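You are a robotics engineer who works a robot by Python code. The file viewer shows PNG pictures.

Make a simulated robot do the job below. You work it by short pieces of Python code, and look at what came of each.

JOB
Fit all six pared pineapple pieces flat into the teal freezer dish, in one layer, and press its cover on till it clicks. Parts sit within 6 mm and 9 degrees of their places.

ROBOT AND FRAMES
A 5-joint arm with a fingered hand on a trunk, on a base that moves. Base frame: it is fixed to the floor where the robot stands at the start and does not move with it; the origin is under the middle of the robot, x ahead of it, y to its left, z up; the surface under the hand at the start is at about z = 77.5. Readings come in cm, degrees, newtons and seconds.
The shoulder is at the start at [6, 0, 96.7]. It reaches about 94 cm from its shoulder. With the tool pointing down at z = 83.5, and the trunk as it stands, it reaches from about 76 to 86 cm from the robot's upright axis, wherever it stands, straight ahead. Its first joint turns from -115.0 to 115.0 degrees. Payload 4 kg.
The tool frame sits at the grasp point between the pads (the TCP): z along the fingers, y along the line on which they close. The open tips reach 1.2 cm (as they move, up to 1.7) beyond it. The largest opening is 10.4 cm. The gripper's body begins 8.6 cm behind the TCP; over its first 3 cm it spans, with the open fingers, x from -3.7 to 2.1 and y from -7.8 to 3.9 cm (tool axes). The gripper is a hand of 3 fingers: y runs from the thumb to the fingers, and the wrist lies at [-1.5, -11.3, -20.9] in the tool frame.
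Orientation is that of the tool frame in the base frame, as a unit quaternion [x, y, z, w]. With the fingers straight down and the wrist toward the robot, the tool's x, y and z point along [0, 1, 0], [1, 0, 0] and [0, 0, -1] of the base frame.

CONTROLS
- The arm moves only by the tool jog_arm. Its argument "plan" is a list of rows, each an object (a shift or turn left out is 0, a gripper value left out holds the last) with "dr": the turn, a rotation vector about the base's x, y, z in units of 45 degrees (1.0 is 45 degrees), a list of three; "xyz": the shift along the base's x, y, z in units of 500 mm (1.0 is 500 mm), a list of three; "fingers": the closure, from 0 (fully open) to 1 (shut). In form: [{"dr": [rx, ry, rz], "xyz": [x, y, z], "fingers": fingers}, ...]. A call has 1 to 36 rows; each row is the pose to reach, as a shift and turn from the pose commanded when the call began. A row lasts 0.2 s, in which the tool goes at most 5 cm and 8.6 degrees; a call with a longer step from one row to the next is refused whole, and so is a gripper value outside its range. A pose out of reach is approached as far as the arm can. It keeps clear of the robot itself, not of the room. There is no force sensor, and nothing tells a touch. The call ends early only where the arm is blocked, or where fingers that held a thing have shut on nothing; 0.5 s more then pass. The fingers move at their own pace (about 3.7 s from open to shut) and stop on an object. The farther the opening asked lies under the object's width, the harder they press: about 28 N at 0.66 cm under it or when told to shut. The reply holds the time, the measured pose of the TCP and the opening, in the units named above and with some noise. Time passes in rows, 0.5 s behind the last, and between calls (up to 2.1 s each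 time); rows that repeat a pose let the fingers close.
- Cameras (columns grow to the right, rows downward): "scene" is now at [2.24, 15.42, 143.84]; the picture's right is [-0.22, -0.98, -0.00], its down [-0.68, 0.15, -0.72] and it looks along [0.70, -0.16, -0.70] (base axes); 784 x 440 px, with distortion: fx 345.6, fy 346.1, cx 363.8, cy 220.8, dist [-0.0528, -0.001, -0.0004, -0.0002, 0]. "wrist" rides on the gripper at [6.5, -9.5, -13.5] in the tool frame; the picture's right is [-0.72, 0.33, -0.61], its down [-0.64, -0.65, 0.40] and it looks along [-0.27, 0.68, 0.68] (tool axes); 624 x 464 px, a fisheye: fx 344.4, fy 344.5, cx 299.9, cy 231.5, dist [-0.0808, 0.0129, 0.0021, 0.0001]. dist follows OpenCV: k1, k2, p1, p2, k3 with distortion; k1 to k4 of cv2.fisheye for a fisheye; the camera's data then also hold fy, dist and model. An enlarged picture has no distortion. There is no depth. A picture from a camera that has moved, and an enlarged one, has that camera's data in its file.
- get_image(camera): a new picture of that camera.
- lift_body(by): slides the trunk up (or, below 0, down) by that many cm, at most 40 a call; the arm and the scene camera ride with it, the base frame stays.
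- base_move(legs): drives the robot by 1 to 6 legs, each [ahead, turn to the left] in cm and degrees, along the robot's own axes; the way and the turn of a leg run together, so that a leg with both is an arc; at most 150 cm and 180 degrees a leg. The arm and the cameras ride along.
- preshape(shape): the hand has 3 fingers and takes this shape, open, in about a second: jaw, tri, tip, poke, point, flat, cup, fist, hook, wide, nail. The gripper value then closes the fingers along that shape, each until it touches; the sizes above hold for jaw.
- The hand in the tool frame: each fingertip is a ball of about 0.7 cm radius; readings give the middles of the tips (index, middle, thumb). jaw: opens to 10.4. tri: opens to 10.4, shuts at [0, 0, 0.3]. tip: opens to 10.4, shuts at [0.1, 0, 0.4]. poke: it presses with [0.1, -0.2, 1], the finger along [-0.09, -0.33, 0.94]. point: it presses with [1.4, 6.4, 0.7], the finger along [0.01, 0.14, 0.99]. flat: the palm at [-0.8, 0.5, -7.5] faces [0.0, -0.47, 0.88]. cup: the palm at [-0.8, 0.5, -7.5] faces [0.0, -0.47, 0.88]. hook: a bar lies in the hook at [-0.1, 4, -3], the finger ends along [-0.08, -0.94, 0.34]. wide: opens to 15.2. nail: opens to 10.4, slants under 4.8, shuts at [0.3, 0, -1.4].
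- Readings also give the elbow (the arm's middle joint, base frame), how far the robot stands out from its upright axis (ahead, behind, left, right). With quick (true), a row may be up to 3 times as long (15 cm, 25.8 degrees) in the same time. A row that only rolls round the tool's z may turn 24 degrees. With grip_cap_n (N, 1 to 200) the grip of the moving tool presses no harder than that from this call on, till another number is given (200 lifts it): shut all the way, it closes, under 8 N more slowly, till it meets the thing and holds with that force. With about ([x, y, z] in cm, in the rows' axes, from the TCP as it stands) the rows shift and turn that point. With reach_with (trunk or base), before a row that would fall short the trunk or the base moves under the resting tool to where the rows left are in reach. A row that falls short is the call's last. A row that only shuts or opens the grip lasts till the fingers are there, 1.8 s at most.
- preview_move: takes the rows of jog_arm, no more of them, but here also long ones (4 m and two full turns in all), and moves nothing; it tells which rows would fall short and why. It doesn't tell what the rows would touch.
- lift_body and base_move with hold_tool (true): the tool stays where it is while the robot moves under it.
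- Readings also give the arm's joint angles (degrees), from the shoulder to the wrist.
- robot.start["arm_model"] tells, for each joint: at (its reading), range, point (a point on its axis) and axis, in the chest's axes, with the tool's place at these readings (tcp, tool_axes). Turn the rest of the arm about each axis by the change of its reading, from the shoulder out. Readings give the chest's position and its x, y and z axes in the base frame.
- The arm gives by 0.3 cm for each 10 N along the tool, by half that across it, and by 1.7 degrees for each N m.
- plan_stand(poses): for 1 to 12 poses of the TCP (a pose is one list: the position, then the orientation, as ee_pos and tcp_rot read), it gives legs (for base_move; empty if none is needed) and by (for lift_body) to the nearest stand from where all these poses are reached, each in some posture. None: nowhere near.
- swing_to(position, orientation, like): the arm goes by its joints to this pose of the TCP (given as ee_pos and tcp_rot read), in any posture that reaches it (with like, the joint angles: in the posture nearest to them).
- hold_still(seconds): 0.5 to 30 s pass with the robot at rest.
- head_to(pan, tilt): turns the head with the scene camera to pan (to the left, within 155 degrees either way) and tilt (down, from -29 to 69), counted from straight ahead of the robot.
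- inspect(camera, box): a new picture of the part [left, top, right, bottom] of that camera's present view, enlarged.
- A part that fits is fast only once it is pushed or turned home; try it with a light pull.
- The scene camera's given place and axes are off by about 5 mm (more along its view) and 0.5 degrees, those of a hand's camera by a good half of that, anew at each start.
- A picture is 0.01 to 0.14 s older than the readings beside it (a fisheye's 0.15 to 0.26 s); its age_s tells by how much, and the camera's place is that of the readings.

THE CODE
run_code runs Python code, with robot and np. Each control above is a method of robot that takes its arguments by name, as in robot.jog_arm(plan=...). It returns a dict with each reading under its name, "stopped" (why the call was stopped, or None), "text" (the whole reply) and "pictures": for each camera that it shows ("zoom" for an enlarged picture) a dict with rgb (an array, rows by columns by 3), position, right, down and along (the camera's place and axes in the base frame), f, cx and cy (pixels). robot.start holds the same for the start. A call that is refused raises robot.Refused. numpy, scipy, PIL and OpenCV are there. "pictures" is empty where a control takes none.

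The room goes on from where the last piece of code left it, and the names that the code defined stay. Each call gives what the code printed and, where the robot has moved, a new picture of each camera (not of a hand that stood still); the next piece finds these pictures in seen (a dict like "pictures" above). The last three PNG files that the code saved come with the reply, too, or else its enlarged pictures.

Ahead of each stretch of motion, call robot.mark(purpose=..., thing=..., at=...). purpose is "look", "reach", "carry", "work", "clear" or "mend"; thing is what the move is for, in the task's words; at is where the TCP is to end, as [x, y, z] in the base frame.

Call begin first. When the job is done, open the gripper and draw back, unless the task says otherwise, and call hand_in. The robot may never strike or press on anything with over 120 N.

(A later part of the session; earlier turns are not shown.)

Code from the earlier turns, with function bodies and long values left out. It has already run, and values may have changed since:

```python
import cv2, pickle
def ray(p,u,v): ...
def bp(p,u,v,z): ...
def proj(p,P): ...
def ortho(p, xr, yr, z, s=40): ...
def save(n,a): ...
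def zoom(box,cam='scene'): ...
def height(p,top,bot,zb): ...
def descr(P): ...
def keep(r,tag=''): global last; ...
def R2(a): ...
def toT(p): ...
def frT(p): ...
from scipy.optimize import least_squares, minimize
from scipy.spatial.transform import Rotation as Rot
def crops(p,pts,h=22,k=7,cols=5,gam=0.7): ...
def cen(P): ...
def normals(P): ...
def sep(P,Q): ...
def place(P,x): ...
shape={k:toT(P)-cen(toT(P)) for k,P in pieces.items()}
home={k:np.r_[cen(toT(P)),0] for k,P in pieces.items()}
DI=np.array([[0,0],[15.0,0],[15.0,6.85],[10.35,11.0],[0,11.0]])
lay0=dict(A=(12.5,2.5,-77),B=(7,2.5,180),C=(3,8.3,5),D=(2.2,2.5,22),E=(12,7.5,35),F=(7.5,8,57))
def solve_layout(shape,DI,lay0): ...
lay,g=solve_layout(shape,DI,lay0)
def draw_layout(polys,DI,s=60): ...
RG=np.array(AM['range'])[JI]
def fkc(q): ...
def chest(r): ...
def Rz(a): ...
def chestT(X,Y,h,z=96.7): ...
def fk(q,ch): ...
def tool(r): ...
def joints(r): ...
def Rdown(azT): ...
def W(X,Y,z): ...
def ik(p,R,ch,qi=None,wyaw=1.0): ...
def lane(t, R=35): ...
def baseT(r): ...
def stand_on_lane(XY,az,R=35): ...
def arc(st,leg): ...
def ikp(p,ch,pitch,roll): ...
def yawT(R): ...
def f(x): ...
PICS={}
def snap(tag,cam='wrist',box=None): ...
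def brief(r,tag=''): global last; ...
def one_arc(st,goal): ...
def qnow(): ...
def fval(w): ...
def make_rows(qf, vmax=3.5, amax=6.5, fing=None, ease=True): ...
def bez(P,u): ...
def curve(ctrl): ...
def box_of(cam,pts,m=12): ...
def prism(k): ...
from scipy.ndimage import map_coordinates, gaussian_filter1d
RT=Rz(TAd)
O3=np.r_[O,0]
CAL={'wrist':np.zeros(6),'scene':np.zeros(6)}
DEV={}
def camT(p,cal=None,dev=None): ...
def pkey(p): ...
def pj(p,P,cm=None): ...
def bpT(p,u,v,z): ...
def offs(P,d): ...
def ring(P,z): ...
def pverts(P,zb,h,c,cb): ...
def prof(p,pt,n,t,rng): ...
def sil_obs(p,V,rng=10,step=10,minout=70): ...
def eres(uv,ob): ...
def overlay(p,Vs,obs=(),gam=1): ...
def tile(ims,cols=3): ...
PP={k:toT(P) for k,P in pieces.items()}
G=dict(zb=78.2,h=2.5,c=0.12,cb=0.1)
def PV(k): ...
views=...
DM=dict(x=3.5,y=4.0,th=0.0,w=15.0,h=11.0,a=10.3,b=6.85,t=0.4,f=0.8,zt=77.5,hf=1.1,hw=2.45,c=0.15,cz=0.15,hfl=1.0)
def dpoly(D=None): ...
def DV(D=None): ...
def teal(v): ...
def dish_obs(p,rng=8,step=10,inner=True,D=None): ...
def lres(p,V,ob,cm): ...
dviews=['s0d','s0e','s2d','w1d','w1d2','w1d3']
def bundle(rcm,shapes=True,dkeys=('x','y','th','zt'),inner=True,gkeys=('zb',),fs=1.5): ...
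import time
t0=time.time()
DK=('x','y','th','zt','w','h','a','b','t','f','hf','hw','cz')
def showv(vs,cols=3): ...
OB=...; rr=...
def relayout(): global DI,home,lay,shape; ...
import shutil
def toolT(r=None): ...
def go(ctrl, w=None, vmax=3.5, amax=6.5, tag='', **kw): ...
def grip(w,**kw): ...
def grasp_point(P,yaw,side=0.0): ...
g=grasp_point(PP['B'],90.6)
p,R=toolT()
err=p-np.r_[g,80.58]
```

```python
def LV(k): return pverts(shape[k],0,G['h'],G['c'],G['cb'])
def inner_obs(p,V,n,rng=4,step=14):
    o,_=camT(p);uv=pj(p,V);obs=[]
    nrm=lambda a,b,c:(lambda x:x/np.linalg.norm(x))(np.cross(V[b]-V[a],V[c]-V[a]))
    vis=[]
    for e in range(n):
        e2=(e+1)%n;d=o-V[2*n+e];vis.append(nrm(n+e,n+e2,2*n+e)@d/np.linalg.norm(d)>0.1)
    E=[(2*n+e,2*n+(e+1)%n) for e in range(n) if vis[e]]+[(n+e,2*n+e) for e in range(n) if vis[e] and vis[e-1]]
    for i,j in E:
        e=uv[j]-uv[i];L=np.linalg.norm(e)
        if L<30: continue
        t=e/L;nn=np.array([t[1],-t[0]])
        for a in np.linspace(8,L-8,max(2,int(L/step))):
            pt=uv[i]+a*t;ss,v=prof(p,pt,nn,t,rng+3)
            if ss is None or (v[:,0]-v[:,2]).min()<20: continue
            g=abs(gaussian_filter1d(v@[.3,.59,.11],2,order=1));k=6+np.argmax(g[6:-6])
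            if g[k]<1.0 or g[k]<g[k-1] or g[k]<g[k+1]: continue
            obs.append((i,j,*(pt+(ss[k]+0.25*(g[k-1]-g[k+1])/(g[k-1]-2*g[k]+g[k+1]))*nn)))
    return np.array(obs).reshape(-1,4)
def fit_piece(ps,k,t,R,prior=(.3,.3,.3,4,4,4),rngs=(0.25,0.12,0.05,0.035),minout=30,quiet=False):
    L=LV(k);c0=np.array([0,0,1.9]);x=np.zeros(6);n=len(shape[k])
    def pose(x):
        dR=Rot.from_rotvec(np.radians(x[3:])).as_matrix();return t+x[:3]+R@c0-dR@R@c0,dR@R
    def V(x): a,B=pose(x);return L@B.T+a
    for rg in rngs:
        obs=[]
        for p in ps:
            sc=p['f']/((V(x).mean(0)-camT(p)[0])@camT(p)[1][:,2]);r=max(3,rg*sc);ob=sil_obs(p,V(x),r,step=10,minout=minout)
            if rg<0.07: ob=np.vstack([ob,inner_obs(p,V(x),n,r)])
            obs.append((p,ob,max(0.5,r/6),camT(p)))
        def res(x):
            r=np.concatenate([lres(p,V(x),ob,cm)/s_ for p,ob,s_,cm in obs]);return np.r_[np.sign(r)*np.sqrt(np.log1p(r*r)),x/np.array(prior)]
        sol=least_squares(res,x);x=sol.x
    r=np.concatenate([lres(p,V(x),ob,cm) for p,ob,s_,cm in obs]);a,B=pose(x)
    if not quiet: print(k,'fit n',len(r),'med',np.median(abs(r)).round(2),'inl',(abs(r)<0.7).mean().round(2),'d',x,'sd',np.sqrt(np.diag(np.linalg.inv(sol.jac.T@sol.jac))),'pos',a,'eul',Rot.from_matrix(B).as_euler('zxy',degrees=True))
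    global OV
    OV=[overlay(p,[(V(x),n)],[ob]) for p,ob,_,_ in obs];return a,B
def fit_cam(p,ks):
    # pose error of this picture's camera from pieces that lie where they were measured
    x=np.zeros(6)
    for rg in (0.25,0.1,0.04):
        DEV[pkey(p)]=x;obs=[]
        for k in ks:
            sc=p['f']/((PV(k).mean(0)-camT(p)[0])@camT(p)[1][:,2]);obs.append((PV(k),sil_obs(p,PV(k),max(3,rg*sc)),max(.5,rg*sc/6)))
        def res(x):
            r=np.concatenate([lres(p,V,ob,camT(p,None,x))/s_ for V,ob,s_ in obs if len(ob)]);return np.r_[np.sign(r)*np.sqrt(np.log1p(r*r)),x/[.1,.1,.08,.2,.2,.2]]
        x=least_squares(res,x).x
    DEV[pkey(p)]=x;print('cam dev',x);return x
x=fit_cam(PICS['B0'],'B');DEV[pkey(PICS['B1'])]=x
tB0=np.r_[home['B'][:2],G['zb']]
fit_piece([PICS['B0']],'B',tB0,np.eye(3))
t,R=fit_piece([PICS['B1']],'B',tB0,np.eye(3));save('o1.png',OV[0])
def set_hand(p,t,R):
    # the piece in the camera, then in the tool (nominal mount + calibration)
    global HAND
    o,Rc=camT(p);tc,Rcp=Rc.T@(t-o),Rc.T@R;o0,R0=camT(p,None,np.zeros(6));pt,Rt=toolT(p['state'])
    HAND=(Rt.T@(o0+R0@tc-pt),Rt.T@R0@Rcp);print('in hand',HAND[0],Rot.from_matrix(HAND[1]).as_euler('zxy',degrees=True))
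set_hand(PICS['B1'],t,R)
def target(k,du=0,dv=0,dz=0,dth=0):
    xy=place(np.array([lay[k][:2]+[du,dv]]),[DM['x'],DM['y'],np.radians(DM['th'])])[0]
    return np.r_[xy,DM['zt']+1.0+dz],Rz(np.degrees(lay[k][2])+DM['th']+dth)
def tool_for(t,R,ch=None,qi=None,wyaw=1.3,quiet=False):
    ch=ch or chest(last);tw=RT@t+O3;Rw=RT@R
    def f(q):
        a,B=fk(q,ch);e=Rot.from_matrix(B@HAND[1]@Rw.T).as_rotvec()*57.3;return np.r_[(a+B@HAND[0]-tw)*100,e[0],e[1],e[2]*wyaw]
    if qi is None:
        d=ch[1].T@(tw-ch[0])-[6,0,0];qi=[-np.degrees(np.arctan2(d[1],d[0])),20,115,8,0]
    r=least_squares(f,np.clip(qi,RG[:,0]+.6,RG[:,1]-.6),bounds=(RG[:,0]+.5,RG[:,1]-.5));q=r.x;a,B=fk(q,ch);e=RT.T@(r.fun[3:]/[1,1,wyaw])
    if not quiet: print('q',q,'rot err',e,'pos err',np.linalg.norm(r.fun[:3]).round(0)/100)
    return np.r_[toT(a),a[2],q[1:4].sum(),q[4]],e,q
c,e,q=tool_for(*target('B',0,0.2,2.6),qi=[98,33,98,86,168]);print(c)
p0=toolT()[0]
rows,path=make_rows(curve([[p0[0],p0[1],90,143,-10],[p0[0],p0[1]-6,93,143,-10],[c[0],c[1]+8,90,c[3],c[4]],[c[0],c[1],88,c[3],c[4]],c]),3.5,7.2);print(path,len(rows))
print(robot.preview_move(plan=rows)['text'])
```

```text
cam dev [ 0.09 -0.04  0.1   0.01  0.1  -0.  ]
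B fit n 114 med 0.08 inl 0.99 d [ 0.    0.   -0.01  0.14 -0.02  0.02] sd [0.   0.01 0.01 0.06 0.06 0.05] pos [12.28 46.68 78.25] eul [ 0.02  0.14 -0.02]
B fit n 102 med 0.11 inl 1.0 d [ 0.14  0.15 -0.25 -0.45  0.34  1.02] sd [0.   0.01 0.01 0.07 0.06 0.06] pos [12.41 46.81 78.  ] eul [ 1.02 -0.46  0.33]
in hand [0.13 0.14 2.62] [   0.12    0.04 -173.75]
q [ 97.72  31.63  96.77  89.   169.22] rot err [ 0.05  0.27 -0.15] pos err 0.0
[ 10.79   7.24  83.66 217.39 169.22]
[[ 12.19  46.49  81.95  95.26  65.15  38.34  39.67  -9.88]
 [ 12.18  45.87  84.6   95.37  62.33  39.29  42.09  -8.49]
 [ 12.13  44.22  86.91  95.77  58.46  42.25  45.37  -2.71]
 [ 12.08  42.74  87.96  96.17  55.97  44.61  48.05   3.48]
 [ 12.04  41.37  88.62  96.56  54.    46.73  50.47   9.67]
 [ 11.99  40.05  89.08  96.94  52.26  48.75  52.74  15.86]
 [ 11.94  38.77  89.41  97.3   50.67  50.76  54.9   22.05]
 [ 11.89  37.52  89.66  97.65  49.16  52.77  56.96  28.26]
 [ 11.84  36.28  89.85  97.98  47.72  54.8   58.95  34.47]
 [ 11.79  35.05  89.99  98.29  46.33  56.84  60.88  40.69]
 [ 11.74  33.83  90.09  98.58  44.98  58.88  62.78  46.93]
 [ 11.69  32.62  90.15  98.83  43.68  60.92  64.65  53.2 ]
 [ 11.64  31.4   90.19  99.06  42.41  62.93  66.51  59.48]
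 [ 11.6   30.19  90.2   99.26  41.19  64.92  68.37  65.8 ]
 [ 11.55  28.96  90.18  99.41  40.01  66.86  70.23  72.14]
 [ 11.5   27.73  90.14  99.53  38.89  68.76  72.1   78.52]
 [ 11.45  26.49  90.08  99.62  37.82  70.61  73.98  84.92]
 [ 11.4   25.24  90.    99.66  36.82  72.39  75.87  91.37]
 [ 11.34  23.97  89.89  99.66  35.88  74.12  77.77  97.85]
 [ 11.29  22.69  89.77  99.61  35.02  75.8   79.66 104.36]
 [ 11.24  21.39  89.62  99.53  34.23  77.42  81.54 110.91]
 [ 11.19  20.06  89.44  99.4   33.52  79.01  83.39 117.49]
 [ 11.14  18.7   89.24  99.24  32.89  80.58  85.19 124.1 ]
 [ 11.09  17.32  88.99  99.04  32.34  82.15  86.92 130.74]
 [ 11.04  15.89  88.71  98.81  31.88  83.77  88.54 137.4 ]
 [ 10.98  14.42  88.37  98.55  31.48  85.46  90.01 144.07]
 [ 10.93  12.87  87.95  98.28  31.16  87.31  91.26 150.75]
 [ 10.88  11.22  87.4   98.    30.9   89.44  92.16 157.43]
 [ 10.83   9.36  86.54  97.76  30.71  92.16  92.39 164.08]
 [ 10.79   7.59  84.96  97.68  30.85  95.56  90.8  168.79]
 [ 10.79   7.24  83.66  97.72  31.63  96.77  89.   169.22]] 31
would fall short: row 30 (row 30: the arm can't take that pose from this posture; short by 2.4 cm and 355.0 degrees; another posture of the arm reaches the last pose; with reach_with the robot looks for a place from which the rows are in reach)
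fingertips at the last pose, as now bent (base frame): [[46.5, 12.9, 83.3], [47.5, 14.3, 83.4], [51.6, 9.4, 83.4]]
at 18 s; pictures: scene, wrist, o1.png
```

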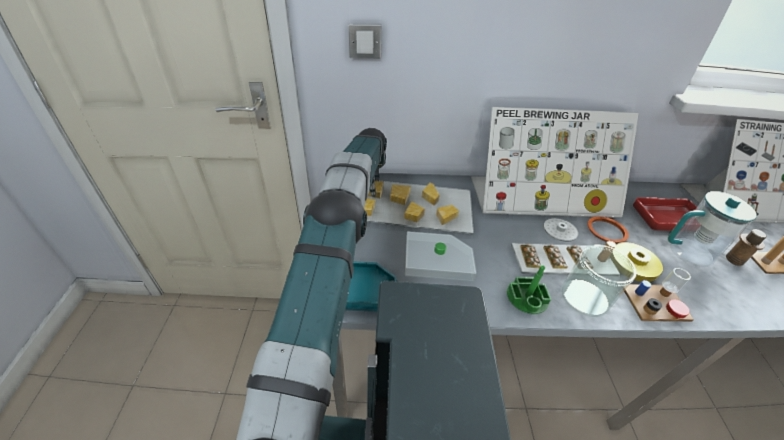

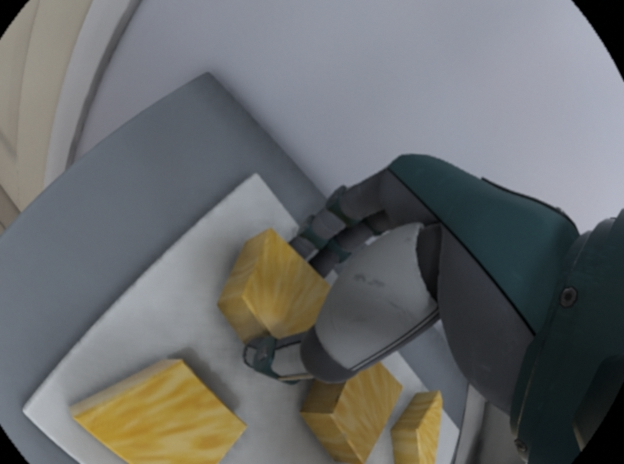

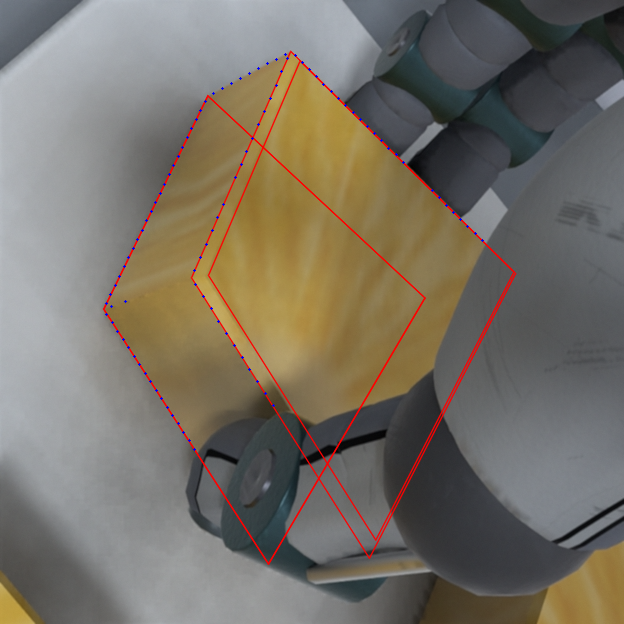

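```python
_mr=make_rows
def make_rows(*a,**k):
    rows,path=_mr(*a,**k);prev=np.zeros(3)
    for r in rows:
        v=np.array(r['dr']);n=np.linalg.norm(v)
        if n>2:
            alt=v/n*(n-8)
            if np.linalg.norm(alt-prev)<np.linalg.norm(v-prev): v=alt
        r['dr']=v.tolist();prev=v
    return rows,path
flip=[[p0[0],p0[1],90,143,-10],[p0[0],p0[1]-6,93,143,-10],[c[0],c[1]+8,90,c[3],c[4]],[c[0],c[1],88,c[3],c[4]],c]
rows,path=make_rows(curve(flip),3.5,7.2)
print(robot.preview_move(plan=rows)['text'])
p=snap('B2',box=box_of('wrist',PV('B')@RT.T+O3));print(p['state'],p['f'],p['cx'],p['cy'],[ (PICS[n]['f'],PICS[n]['cx'],PICS[n]['cy']) for n in ('B0','B1')])
DEV[pkey(p)]=x
t,R=fit_piece([p],'B',tB0,np.eye(3))
t,R=fit_piece([p],'B',tB0,np.eye(3),prior=(.3,.3,.0005,.005,.005,4))
ps=snap('B2s','scene',box_of('scene',PV('B')@RT.T+O3))
a=PICS['B0']['rgb'].copy();a[...,0]=PICS['B0']['rgb'][...,2];a[...,1]=p['rgb'][...,2];a[...,2]=p['rgb'][...,2]
save('o1.png',tile([OV[0],a,ps['rgb']]))
```

```text
every row is in reach
fingertips at the last pose, as now bent (base frame): [[46.5, 12.9, 83.3], [47.5, 14.3, 83.4], [51.6, 9.4, 83.4]]
{'stopped': None, 'clock': 17.9, 'ee_pos': [78.91, -14.32, 80.59], 'tcp_rot': [0.897, 0.44, -0.048, 0.018], 'width': 4.8, 'shape': 'jaw', 'fingertips': [[0.51, 3.04, 0.39], [-1.09, 3.09, 0.43], [-0.04, -3.18, 0.27]], 'joint angles': [95.1, 66.0, 0.0, 38.8, 0.0, 38.4, -9.8], 'elbow': [45.79, 18.22, 107.08], "joints allow a turn about the tool's z of": [0.0, 0.0], 'trunk travel left (down, up)': [-48.0, 51.0], 'robot x, y, heading': [18.91, 37.09, 49.5], 'stands out': [28.6, 28.6, 32.6, 85.3], 'chest position': [19.31, 36.98, 96.8], 'chest axes': [[0.649, 0.7608, 0.0], [-0.7608, 0.649, 0.0002], [0.0001, -0.0002, 1.0]], 'head pan, tilt':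 [-84.9, 41.9]} 1102.3 382.3 63.9 [(1103.2, 381.3, 63.4), (1102.3, 382.3, 63.9)]
B fit n 100 med 0.1 inl 1.0 d [ 0.14  0.15 -0.25 -0.45  0.33  1.03] sd [0.   0.01 0.01 0.07 0.07 0.06] pos [12.41 46.81 78.  ] eul [ 1.03 -0.45  0.32]
B fit n 93 med 0.18 inl 0.67 d [ 0.06 -0.08 -0.   -0.    0.    1.24] sd [0.   0.   0.   0.   0.   0.06] pos [12.34 46.59 78.25] eul [ 1.24 -0.    0.  ]
at 18 s; pictures: scene, wrist
```

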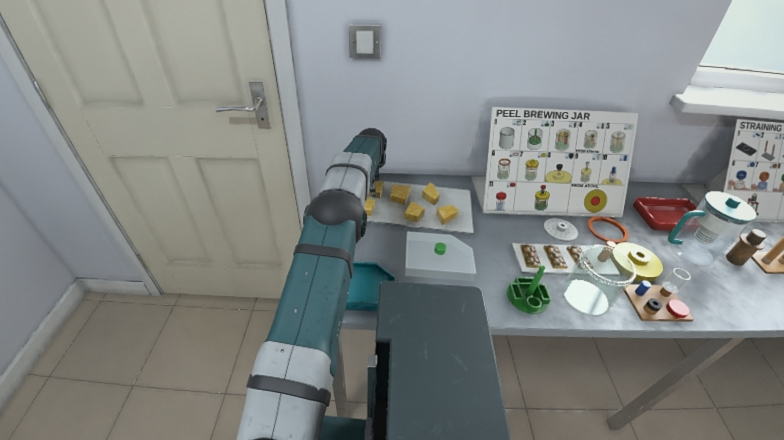

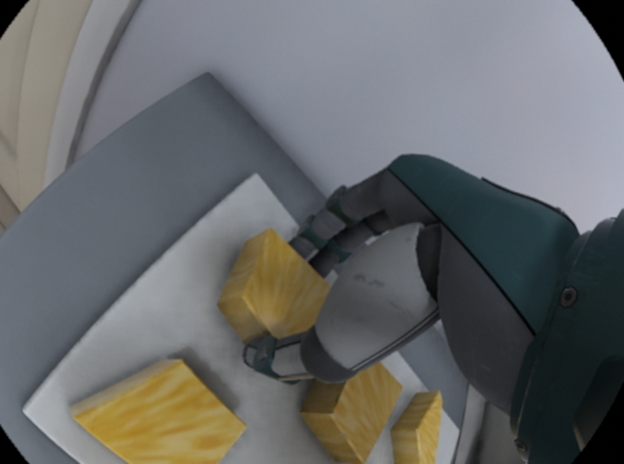

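View /workdir/runs/start0/o1.png

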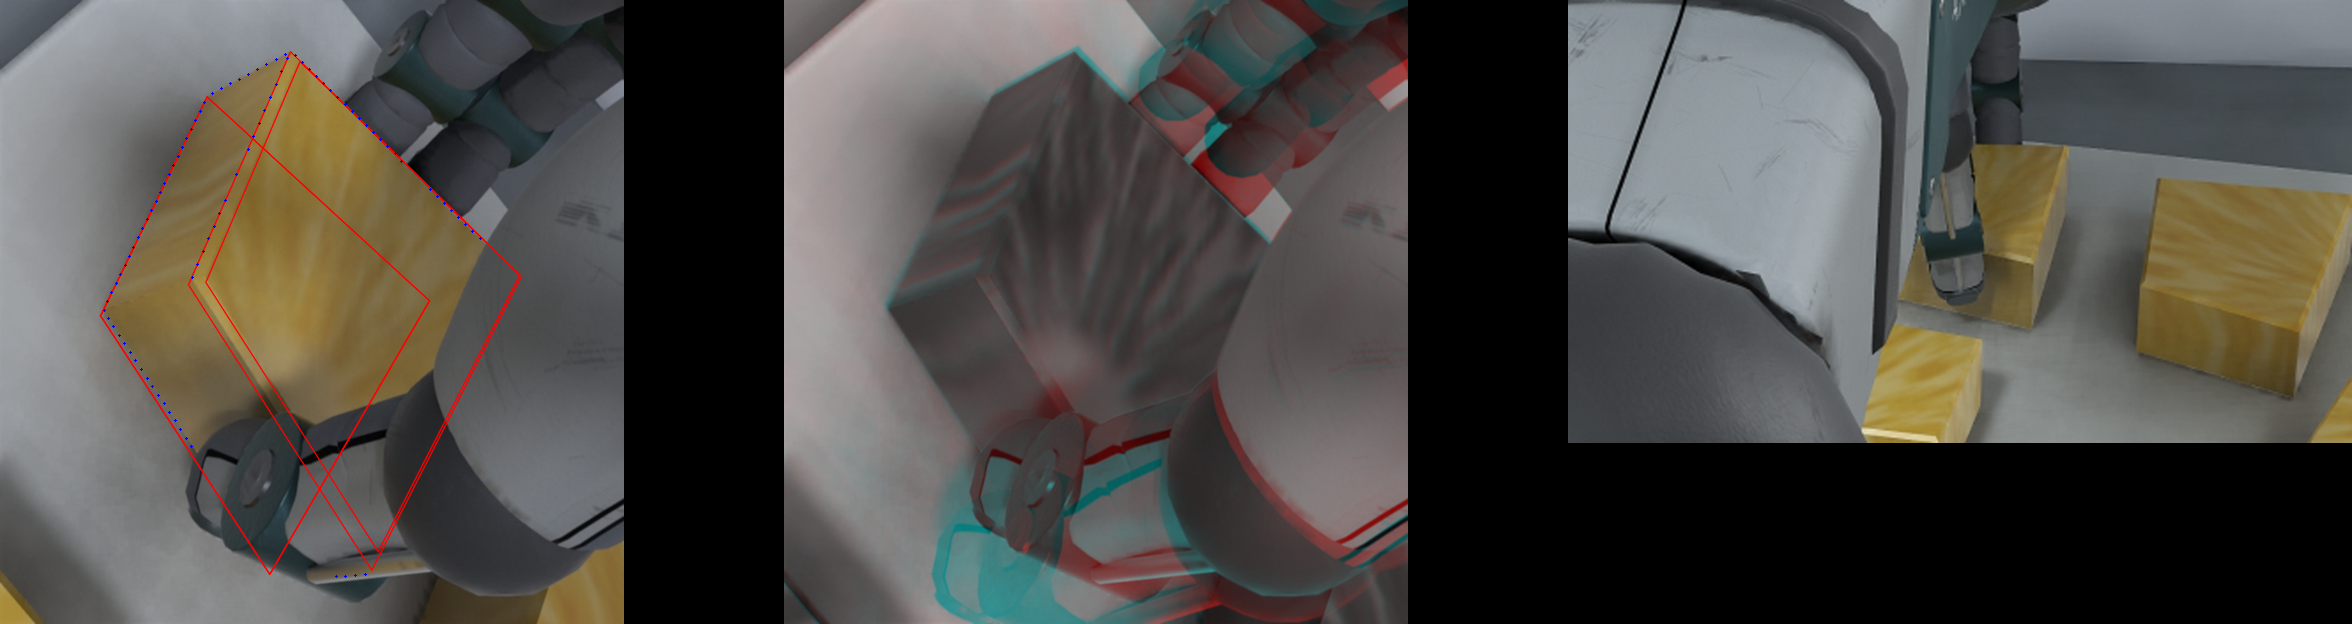

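```python
S_B=shape['B'].copy()
for sy in (1,0.98,0.96,0.94,0.92):
    shape['B']=S_B*[1,sy];print(sy);fit_piece([PICS['B2']],'B',tB0,np.eye(3))
shape['B']=S_B
```

```text
1
B fit n 100 med 0.1 inl 1.0 d [ 0.14  0.15 -0.25 -0.45  0.33  1.03] sd [0.   0.01 0.01 0.07 0.07 0.06] pos [12.41 46.81 78.  ] eul [ 1.03 -0.45  0.32]
0.98
B fit n 100 med 0.14 inl 1.0 d [ 0.06 -0.   -0.05 -0.03  0.15  1.01] sd [0.   0.01 0.01 0.07 0.07 0.06] pos [12.34 46.67 78.21] eul [ 1.01 -0.03  0.15]
0.96
B fit n 100 med 0.31 inl 0.86 d [-0.01 -0.16  0.16  0.39 -0.03  0.92] sd [0.   0.01 0.01 0.08 0.08 0.06] pos [12.27 46.53 78.41] eul [ 0.92  0.39 -0.03]
0.94
B fit n 85 med 0.17 inl 0.86 d [-0.05 -0.31  0.34  1.24  0.91  1.37] sd [0.01 0.01 0.01 0.1  0.19 0.11] pos [12.2  46.41 78.6 ] eul [1.38 1.23 0.93]
0.92
B fit n 89 med 0.17 inl 0.76 d [-0.12 -0.47  0.56  1.78  1.07  1.47] sd [0.01 0.01 0.01 0.11 0.2  0.12] pos [12.13 46.27 78.81] eul [1.49 1.76 1.09]
at 18 s; pictures: none, as the robot has not moved
```

```python
ps=PICS['B2s'];fit_cam(ps,'CA');fit_piece([ps],'C',np.r_[home['C'][:2],G['zb']],np.eye(3))
h0=G['h']
for sx,sy,sz in ((1,1,1),(1,0.985,1),(1,0.977,1),(1.01,0.977,1),(1.01,0.977,1.01),(1,0.97,1),(1,0.977,0.99)):
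    shape['B']=S_B*[sx,sy];G['h']=h0*sz;print(sx,sy,sz);fit_piece([PICS['B2'],ps],'B',tB0,np.eye(3))
    if sy==1: o1=OV[1]
shape['B']=S_B;G['h']=h0
save('o2.png',np.hstack([cv2.resize(i[120:350,300:520],None,fx=3.5,fy=3.5,interpolation=cv2.INTER_CUBIC) for i in (o1,OV[1])]))
```

```text
cam dev [ 0.03  0.07 -0.04 -0.   -0.02 -0.05]
C fit n 83 med 0.1 inl 0.96 d [ 0.01  0.11 -0.08 -0.05 -0.14 -0.08] sd [0.01 0.07 0.05 0.08 0.11 0.08] pos [20.43 44.61 78.17] eul [-0.08 -0.05 -0.14]
1 1 1
B fit n 152 med 0.22 inl 0.72 d [ 0.04 -0.07  0.03 -1.69 -0.17  0.53] sd [0.   0.01 0.01 0.06 0.06 0.06] pos [12.33 46.55 78.28] eul [ 0.53 -1.69 -0.18]
1 0.985 1
B fit n 150 med 0.22 inl 0.8 d [ 0.06  0.   -0.05 -0.33  0.02  0.98] sd [0.   0.01 0.01 0.06 0.05 0.06] pos [12.35 46.67 78.21] eul [ 0.98 -0.33  0.01]
1 0.977 1
B fit n 149 med 0.18 inl 0.85 d [ 0.05 -0.03 -0.01  0.01  0.17  0.97] sd [0.   0.   0.01 0.05 0.06 0.05] pos [12.33 46.64 78.25] eul [0.97 0.01 0.17]
1.01 0.977 1
B fit n 149 med 0.17 inl 0.83 d [ 0.08 -0.03 -0.01  0.07  0.17  0.92] sd [0.   0.   0.01 0.05 0.05 0.05] pos [12.35 46.64 78.24] eul [0.92 0.07 0.17]
1.01 0.977 1.01
B fit n 150 med 0.37 inl 0.79 d [ 0.09 -0.02 -0.04  0.11 -0.05  0.92] sd [0.   0.01 0.01 0.06 0.06 0.06] pos [12.37 46.66 78.21] eul [ 0.92  0.11 -0.05]
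1 0.97 1
B fit n 150 med 0.28 inl 0.89 d [ 0.03 -0.07  0.03  0.3   0.29  0.95] sd [0.   0.   0.01 0.05 0.06 0.05] pos [12.3  46.62 78.28] eul [0.95 0.3  0.29]
1 0.977 0.99
B fit n 150 med 0.17 inl 0.89 d [ 0.04 -0.06  0.04 -0.12  0.29  0.95] sd [0.   0.   0.01 0.06 0.06 0.05] pos [12.31 46.62 78.29] eul [ 0.95 -0.12  0.28]
at 18 s; pictures: o2.png
```

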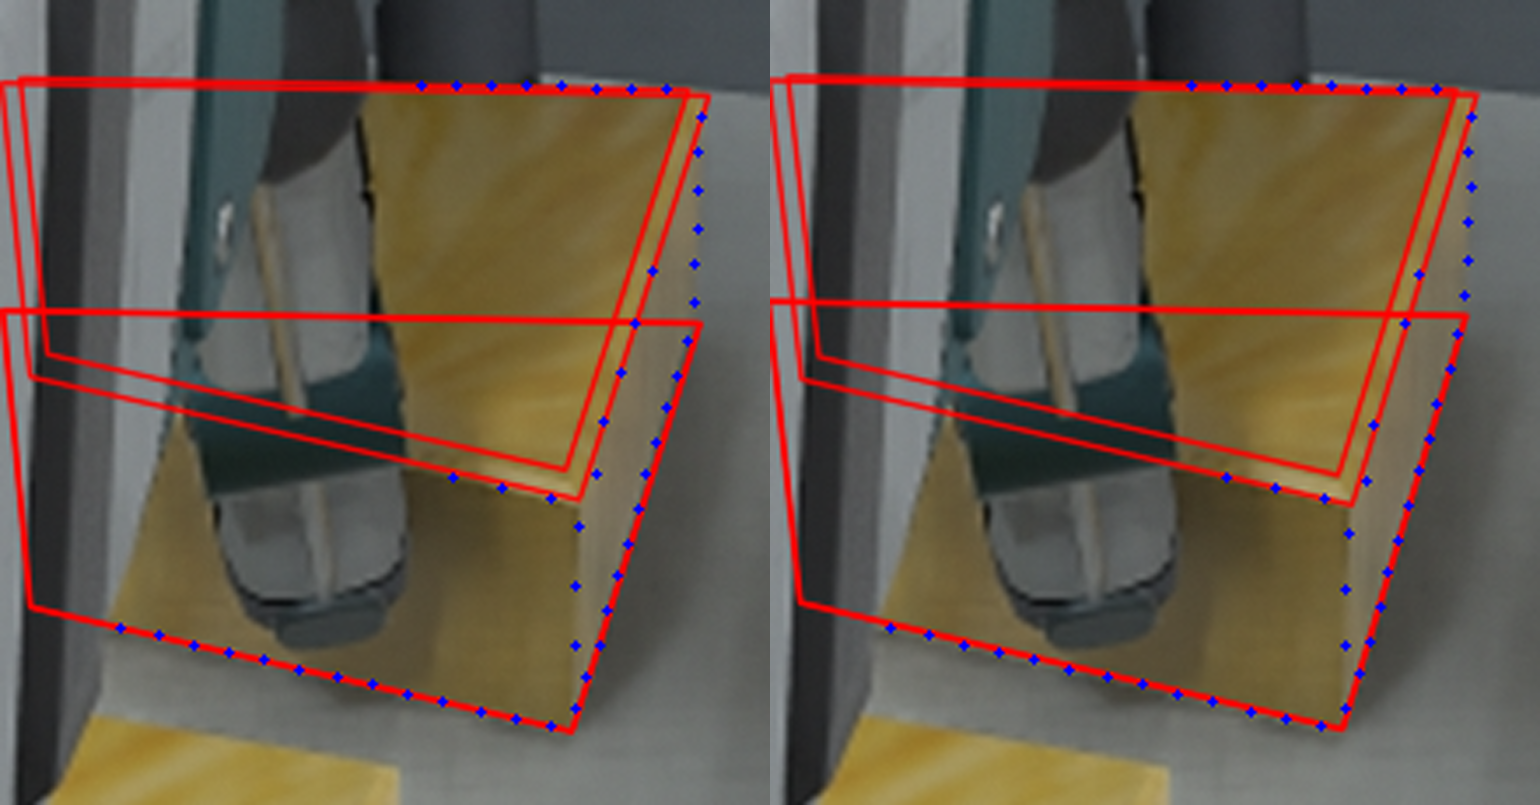

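```python
SQ={}
def sqm(yaw,s_):
    y=np.array([np.cos(np.radians(yaw)),np.sin(np.radians(yaw)),0]);return np.eye(3)+(s_-1)*np.outer(y,y)
def LV(k): return pverts(shape[k],0,G['h'],G['c'],G['cb'])@SQ.get(k,np.eye(3))
SQ['B']=sqm(90,0.977)
t,R=fit_piece([PICS['B2']],'B',tB0,np.eye(3));set_hand(PICS['B2'],t,R)
c,e,q=tool_for(*target('B',-0.15,0.15,2.6),qi=[98,33,98,86,168]);print(c)
flip=[[p0[0],p0[1],90,143,-10],[p0[0],p0[1]-6,93,143,-10],[c[0],c[1]+8,90,c[3],c[4]],[c[0],c[1],88,c[3],c[4]],c]
robot.mark(purpose='carry',thing='first pineapple piece',at=W(c[0],c[1],81.4).tolist())
go(flip,amax=7.2)
def held(r=None):
    p,R=toolT(r);return p+R@HAND[0],R@HAND[1]
def wbox(V,cam='wrist',m=12): return box_of(cam,V@RT.T+O3,m)
t,R=held();a=snap('B3',box=wbox(LV('B')@R.T+t));b=snap('B3d',box=wbox(DV(),m=0))
save('o1.png',tile([overlay(a,[(LV('B')@R.T+t,4)]),overlay(b,[(DV(),5)])],2))
```

```text
B fit n 101 med 0.15 inl 1.0 d [ 0.05 -0.03 -0.02  0.04  0.13  1.  ] sd [0.   0.01 0.01 0.07 0.07 0.06] pos [12.33 46.65 78.24] eul [1.   0.04 0.13]
in hand [ 0.19 -0.02  2.37] [   0.1     0.54 -173.96]
q [ 97.39  31.11  97.91  87.85 169.56] rot err [ 0.03  0.2  -0.11] pos err 0.0
[ 10.54   7.01  83.42 216.88 169.56]
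 stopped None t 24.6 tcpT [10.61  7.05] 83.49 yaw 269.3 up [-0.109, -0.012, -0.994] w 4.62 q [ 97.2  31.   98.   87.8 169.5] base [  9.41 -32.06 178.23] 96.8 tips [[0.63, 3.01, 0.44], [-1.06, 2.98, 0.33], [-0.04, -3.18, 0.27]]
at 25 s; pictures: scene, wrist, o1.png
```

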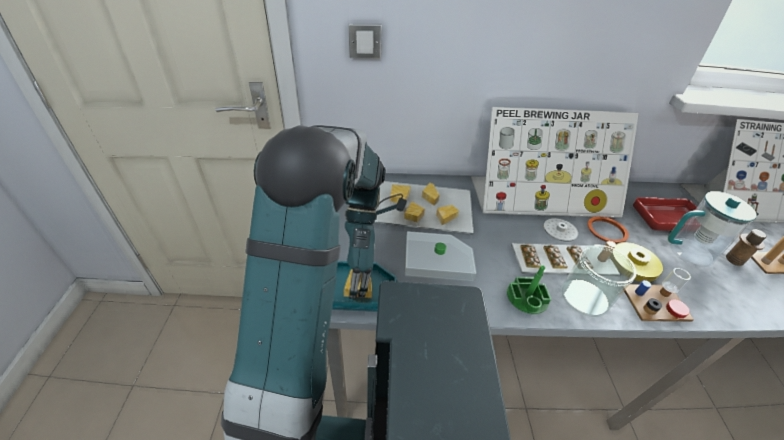

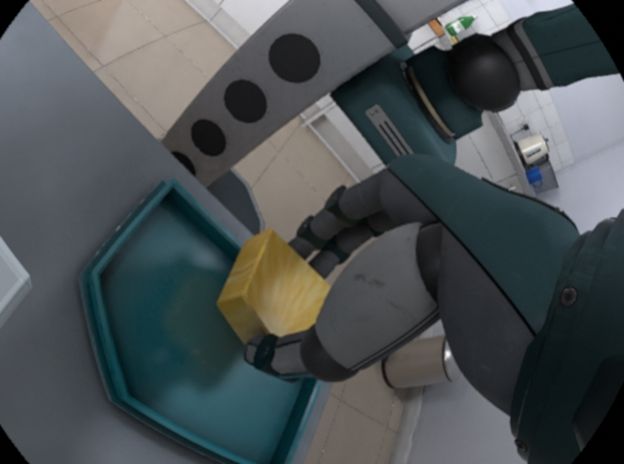

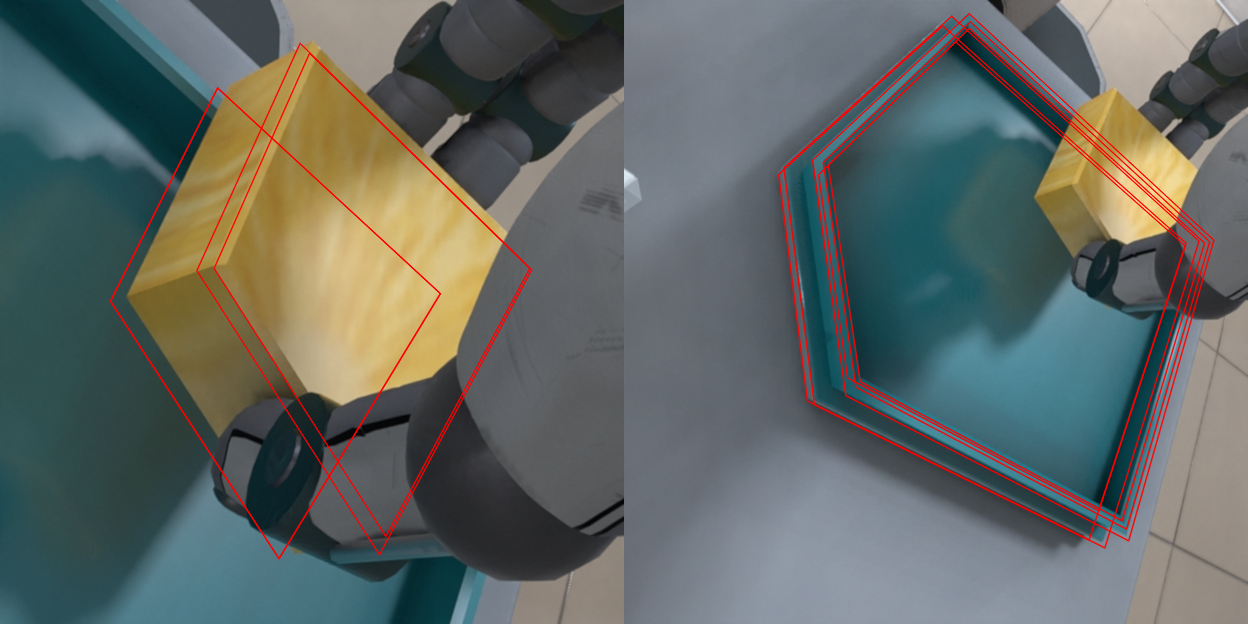

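```python
for n in ('w1a','w2a','w3a','B0','B2','B3','B3d'):
    p=PICS[n];camT(p);pt,Rt=toolT(p['state']);print(n,Rt.T@(p['_p']-pt),Rot.from_matrix(Rt.T@p['_R']).as_euler('zxy',degrees=True),p['f'],p['cx'],p['cy'],p['age_s'])
ps=snap('B3s','scene',wbox(DV(),'scene',6))
def fit_cam(ps,ks=(),dish=False,extra=()):
    if isinstance(ps,dict): ps=[ps]
    x=np.zeros(6)
    for rg in (0.3,0.12,0.05):
        obs=[]
        for p in ps:
            DEV[pkey(p)]=x;scf=lambda V:p['f']/((V.mean(0)-camT(p)[0])@camT(p)[1][:,2])
            for V in [PV(k) for k in ks]+list(extra): obs.append((p,V,sil_obs(p,V,max(3,rg*scf(V))),max(.5,rg*scf(V)/6)))
            if dish: V=DV();obs.append((p,V,dish_obs(p,max(3,rg*scf(V)),inner=rg<0.2),max(.5,rg*scf(V)/6)))
        def res(x):
            r=np.concatenate([lres(p,V,ob,camT(p,None,x))/s_ for p,V,ob,s_ in obs if len(ob)]);return np.r_[np.sign(r)*np.sqrt(np.log1p(r*r)),x/[.1,.1,.08,.2,.2,.2]]
        x=least_squares(res,x).x
    for p in ps: DEV[pkey(p)]=x
    r=np.concatenate([lres(p,V,ob,camT(p)) for p,V,ob,s_ in obs if len(ob)])
    global OVD
    OVD=[overlay(p,[(V,5)],[ob]) for p,V,ob,_ in obs if len(V)==30]
    print('cam dev',x,'n',len(r),'med',np.median(abs(r)).round(2),'inl',(abs(r)<.7).mean().round(2));return x
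fit_cam([PICS['B3d'],PICS['B3']],dish=True);o=OVD[0];fit_cam(ps,dish=True)
t0_,R0_=held();print(t0_,Rot.from_matrix(R0_).as_euler('zxy',degrees=True))
for sy in (0.977,0.97,0.96):
    SQ['B']=sqm(90,sy);t,R=fit_piece([PICS['B3'],ps],'B',t0_,R0_,rngs=(.4,.2,.1,.05,.035))
save('o1.png',tile([o]+OV))
```

```text
w1a [  6.49  -9.52 -13.44] [153.46 -43.09 -21.48] 1252.6 453.1 197.4 0.226
w2a [  6.43  -9.53 -13.46] [153.4  -43.03 -21.57] 1102.3 -51.4 -429.6 0.238
w3a [  6.62  -9.43 -13.53] [153.54 -43.07 -21.63] 665.4 839.6 -176.9 0.239
B0 [  6.61  -9.6  -13.34] [153.47 -43.16 -21.66] 1103.2 381.3 63.4 0.23
B2 [  6.6   -9.59 -13.34] [153.47 -43.16 -21.66] 1102.3 382.3 63.9 0.238
B3 [  6.42  -9.44 -13.45] [153.28 -43.15 -21.5 ] 1100.6 405.0 52.9 0.256
B3d [  6.42  -9.44 -13.45] [153.28 -43.15 -21.5 ] 473.6 530.0 92.5 0.256
cam dev [ 0.08  0.01 -0.09 -0.11  0.01 -0.02] n 151 med 0.16 inl 0.98
cam dev [ 0.   -0.01  0.11 -0.03  0.01 -0.02] n 105 med 0.08 inl 0.98
[10.54  7.1  81.11] [179.43   0.15   0.23]
B fit n 132 med 0.34 inl 0.65 d [-0.15 -0.2   0.08  0.2   0.53 -0.27] sd [0.   0.   0.   0.07 0.12 0.07] pos [10.37  6.91 81.19] eul [179.16   0.35   0.76]
B fit n 117 med 0.56 inl 0.56 d [-0.17 -0.18  0.04 -1.84  0.69 -0.12] sd [0.   0.   0.01 0.24 0.15 0.09] pos [10.35  6.85 81.15] eul [179.29  -1.69   0.92]
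B fit n 115 med 0.81 inl 0.45 d [-0.18 -0.15  0.04 -2.89  2.31 -0.04] sd [0.   0.   0.01 0.26 0.14 0.11] pos [10.29  6.85 81.15] eul [179.32  -2.73   2.54]
at 25 s; pictures: none, as the robot has not moved
```

```python
def incam(p,t,R): o,Rc=camT(p);return Rc.T@(t-o),Rc.T@R
def fromcam(p,H): o,Rc=camT(p);return o+Rc@H[0],Rc@H[1]
SQ['B']=sqm(90,0.977);t,R=fit_piece([PICS['B2']],'B',tB0,np.eye(3));HC=incam(PICS['B2'],t,R)
t0_,R0_=fromcam(PICS['B3'],HC);print(t0_)
for sy in (0.96,0.97,0.977):
    SQ['B']=sqm(90,sy);t,R=fit_piece([PICS['B3']],'B',t0_,R0_)
o=OV[0]
save('o3.png',tile([o,overlay(ps,[(LV('B')@R.T+t,4),(DV(),5)])],2))
```

```text
B fit n 101 med 0.15 inl 1.0 d [ 0.05 -0.03 -0.02  0.04  0.13  1.  ] sd [0.   0.01 0.01 0.07 0.07 0.06] pos [12.33 46.65 78.24] eul [1.   0.04 0.13]
[10.34  7.02 81.33]
B fit n 97 med 0.23 inl 0.98 d [ 0.05  0.06  0.08 -0.53  0.2   0.08] sd [0.   0.01 0.01 0.08 0.07 0.06] pos [10.38  7.06 81.41] eul [179.56  -0.24   0.46]
B fit n 97 med 0.16 inl 0.98 d [ 0.01 -0.01 -0.03 -0.31  0.09  0.09] sd [0.   0.01 0.01 0.07 0.07 0.05] pos [10.35  7.   81.31] eul [179.57  -0.02   0.35]
B fit n 97 med 0.13 inl 0.99 d [-0.02 -0.06 -0.1  -0.17  0.01  0.1 ] sd [0.   0.01 0.01 0.07 0.07 0.05] pos [10.32  6.95 81.23] eul [179.58   0.12   0.27]
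at 25 s; pictures: o3.png
```

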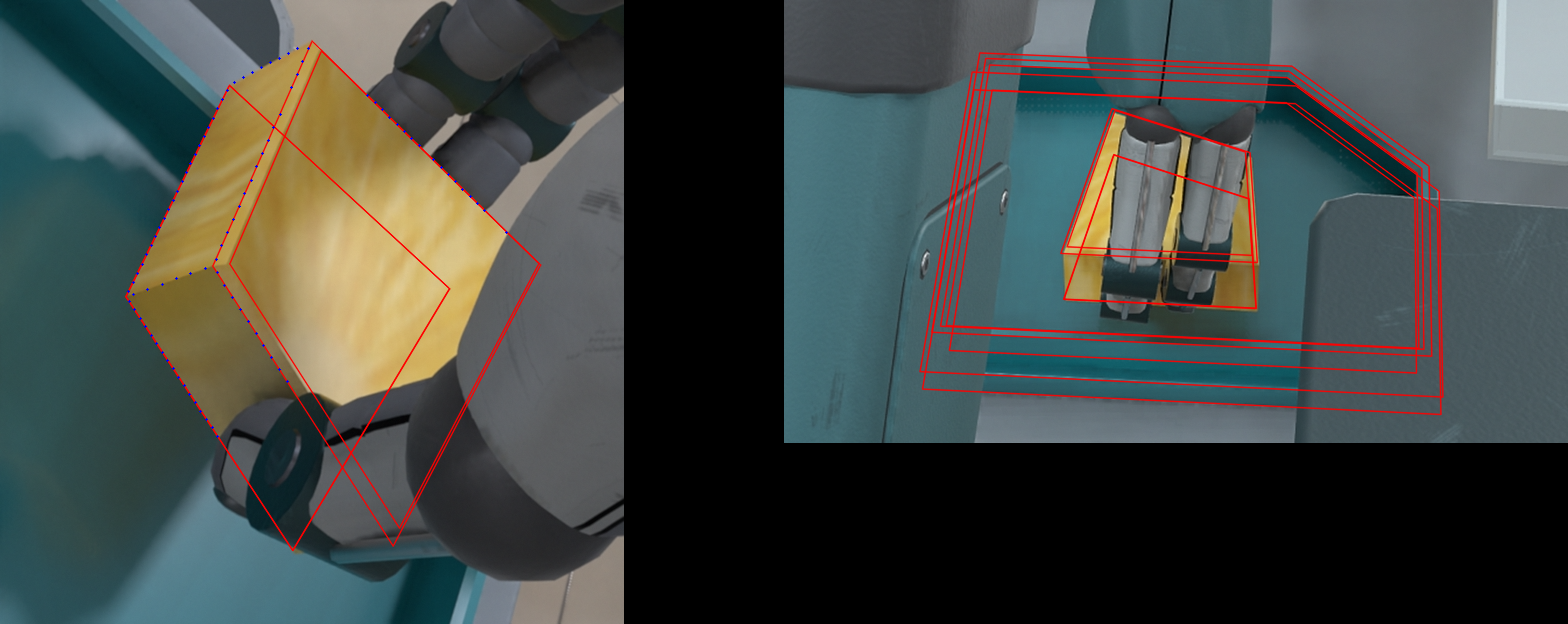

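```python
SQ['B']=sqm(90,0.973);t,R=fit_piece([PICS['B3']],'B',t0_,R0_);HC=incam(PICS['B3'],t,R)
def set_hand2(t,R):
    global HAND
    p,Rm=fk(qnow(),chest(last));pt,Rt=RT.T@(p-O3),RT.T@Rm;HAND=(Rt.T@(t-pt),Rt.T@R)
def rel(k,t,R):
    tt,RR=target(k);print(k,'off place',(t-tt).round(3).tolist(),'rot',Rot.from_matrix(R@RR.T).as_rotvec()*57.3)
cnt=[0];PLACED={}
def WV(k): t,R=PLACED[k];return LV(k)@R.T+t
def look(k,show=True,refit=True):
    global HC,cur,pa,pb
    cnt[0]+=1;t,R=held();pa=snap('L%d'%cnt[0],box=wbox(LV(k)@R.T+t));pb=snap('L%dd'%cnt[0],box=wbox(DV(),m=0))
    fit_cam([pb,pa],dish=True);t,R=fromcam(pa,HC);print('by the grasp picture:',end=' ');rel(k,t,R)
    t2,R2_=fit_piece([pa],k,t,R);rel(k,t2,R2_)
    if refit: t,R=t2,R2_;HC=incam(pa,t,R)
    set_hand2(t,R);cur=(t,R)
    if show: save('look%d.png'%cnt[0],tile([OV[0],OVD[0]],2))
    return t,R
set_hand2(t,R);rel('B',t,R)
c,e,q=tool_for(*target('B',-0.02,0.0,0.6),qi=joints(last));print(c)
go([[c[0],c[1],83.0,c[3],c[4]],[c[0],c[1],82.5,c[3],c[4]],c],vmax=0.6)
t,R=look('B')
```

```text
B fit n 97 med 0.15 inl 0.99 d [-0.   -0.03 -0.06 -0.25  0.06  0.09] sd [0.   0.01 0.01 0.07 0.07 0.05] pos [10.33  6.98 81.27] eul [179.57   0.04   0.32]
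B off place [-0.284, 0.076, 2.832] rot [0.04 0.32 0.2 ]
q [ 97.91  33.16  98.58  85.03 169.28] rot err [ 0.06  0.33 -0.18] pos err 0.0
[ 10.87   6.97  81.26 216.77 169.28]
 stopped None t 26.2 tcpT [10.78  6.88] 81.38 yaw 269.1 up [-0.108, -0.014, -0.994] w 4.62 q [ 97.5  33.   98.6  85.1 169.7] base [  9.42 -32.05 178.23] 96.8 tips [[0.63, 3.01, 0.44], [-1.06, 2.98, 0.33], [-0.04, -3.18, 0.27]]
cam dev [-0.13  0.01  0.06 -0.07  0.17 -0.13] n 139 med 0.17 inl 0.98
by the grasp picture: B off place [-0.086, -0.082, 0.373] rot [-0.09  0.27 -0.19]
B fit n 107 med 0.14 inl 0.99 d [-0.01 -0.01 -0.02 -0.03 -0.04  0.02] sd [0.   0.01 0.01 0.07 0.06 0.05] pos [10.53  6.81 78.8 ] eul [179.2   -0.11   0.23]
B off place [-0.089, -0.092, 0.356] rot [-0.11  0.23 -0.17]
at 26 s; pictures: scene, wrist, look1.png
```

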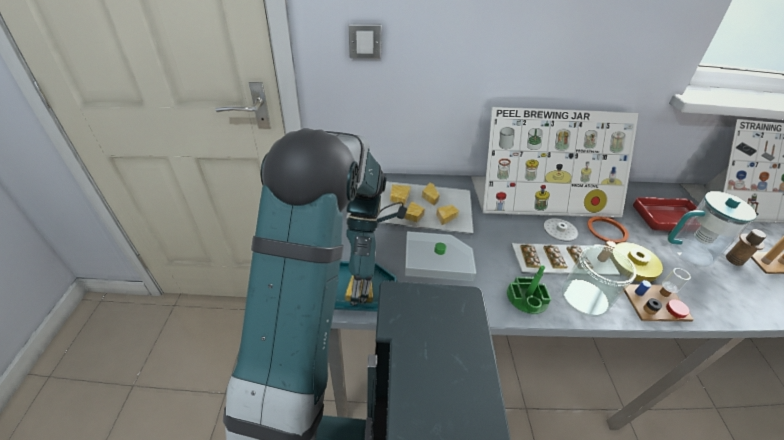

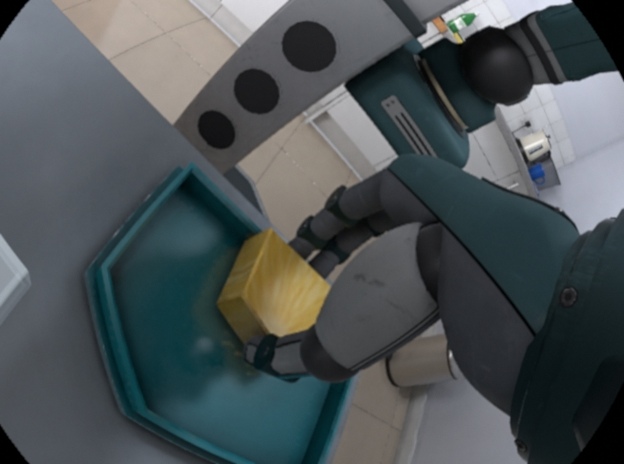

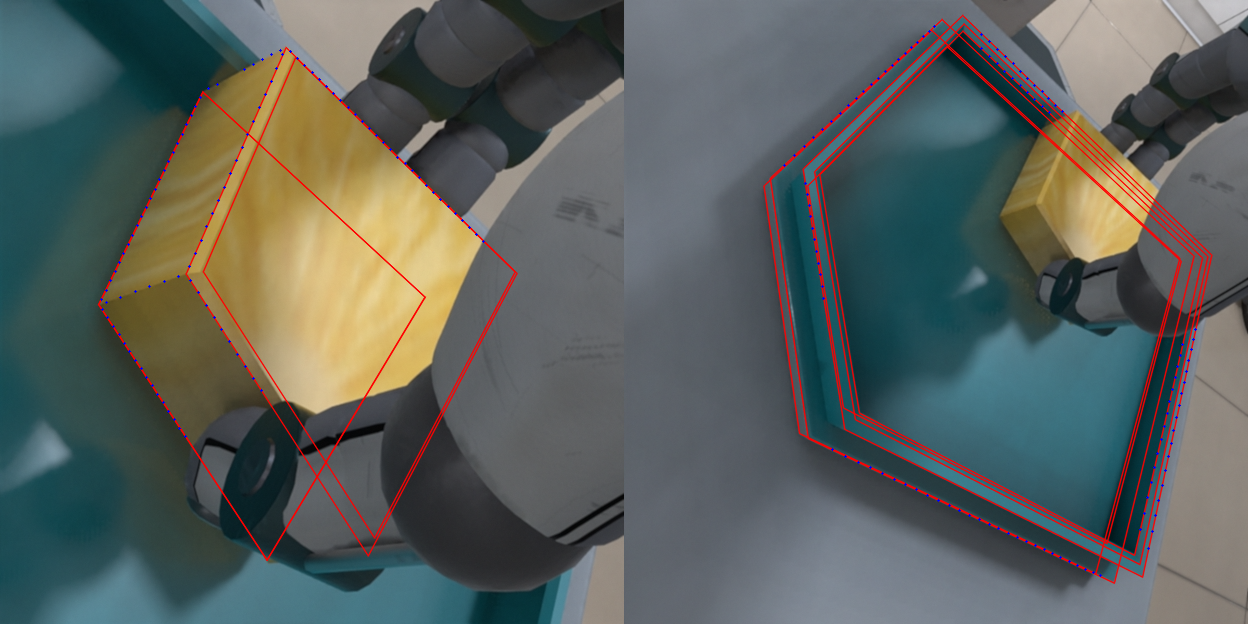

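```python
robot.mark(purpose='clear',thing='first pineapple piece',at=W(c[0],c[1],86).tolist())
grip(6.8)
def settled(k,pic=None,guess=None):
    SQ.pop(k,None);t,R=guess or target(k);cnt[0]+=1
    pa=snap('S%d'%cnt[0],box=wbox(LV(k)@R.T+t));pb=snap('S%dd'%cnt[0],box=wbox(DV(),m=0));fit_cam([pb,pa],dish=True)
    t,R=fit_piece([pa],k,t,R);rel(k,t,R);PLACED[k]=(t,R);save('set%d.png'%cnt[0],tile([OV[0],pb['rgb']],2))
settled('B')
for n in ('B0','B3','L1','S2'):
    p=PICS[n];o,Rc=camT(p);st_=p['state'];pt,Rt=toolT(st_);a,B=fk(joints(st_),chest(st_));a=RT.T@(a-O3);B=RT.T@B
    print(n,'cam in tool by reading',Rt.T@(o-pt),'by joints',B.T@(o-a))
```

```text
grip stopped None t 27.1 tcpT [10.79  6.89] 81.36 yaw 269.1 up [-0.108, -0.014, -0.994] w 6.79 q [ 97.5  33.   98.7  85.  169.6] base [  9.42 -32.05 178.23] 96.8 tips [[0.61, 4.14, 0.36], [-1.2, 4.11, 0.4], [-0.03, -4.24, 0.35]]
cam dev [-0.14  0.04  0.05 -0.03  0.22 -0.1 ] n 137 med 0.17 inl 0.97
B fit n 111 med 0.07 inl 1.0 d [-0.15  0.02  0.09  0.08 -0.05  2.17] sd [0.   0.01 0.01 0.07 0.06 0.05] pos [10.47  6.92 78.53] eul [-178.46    0.08   -0.05]
B off place [-0.148, 0.022, 0.089] rot [ 0.08 -0.05  2.17]
B0 cam in tool by reading [  6.5   -9.35 -13.39] by joints [  6.29  -9.35 -13.29]
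B3 cam in tool by reading [  6.33  -9.35 -13.61] by joints [  6.56  -9.39 -13.66]
L1 cam in tool by reading [  6.41  -9.42 -13.22] by joints [  6.56  -9.29 -13.25]
S2 cam in tool by reading [  6.41  -9.41 -13.23] by joints [  6.58  -9.31 -13.29]
at 27 s; pictures: scene, wrist, set2.png
```

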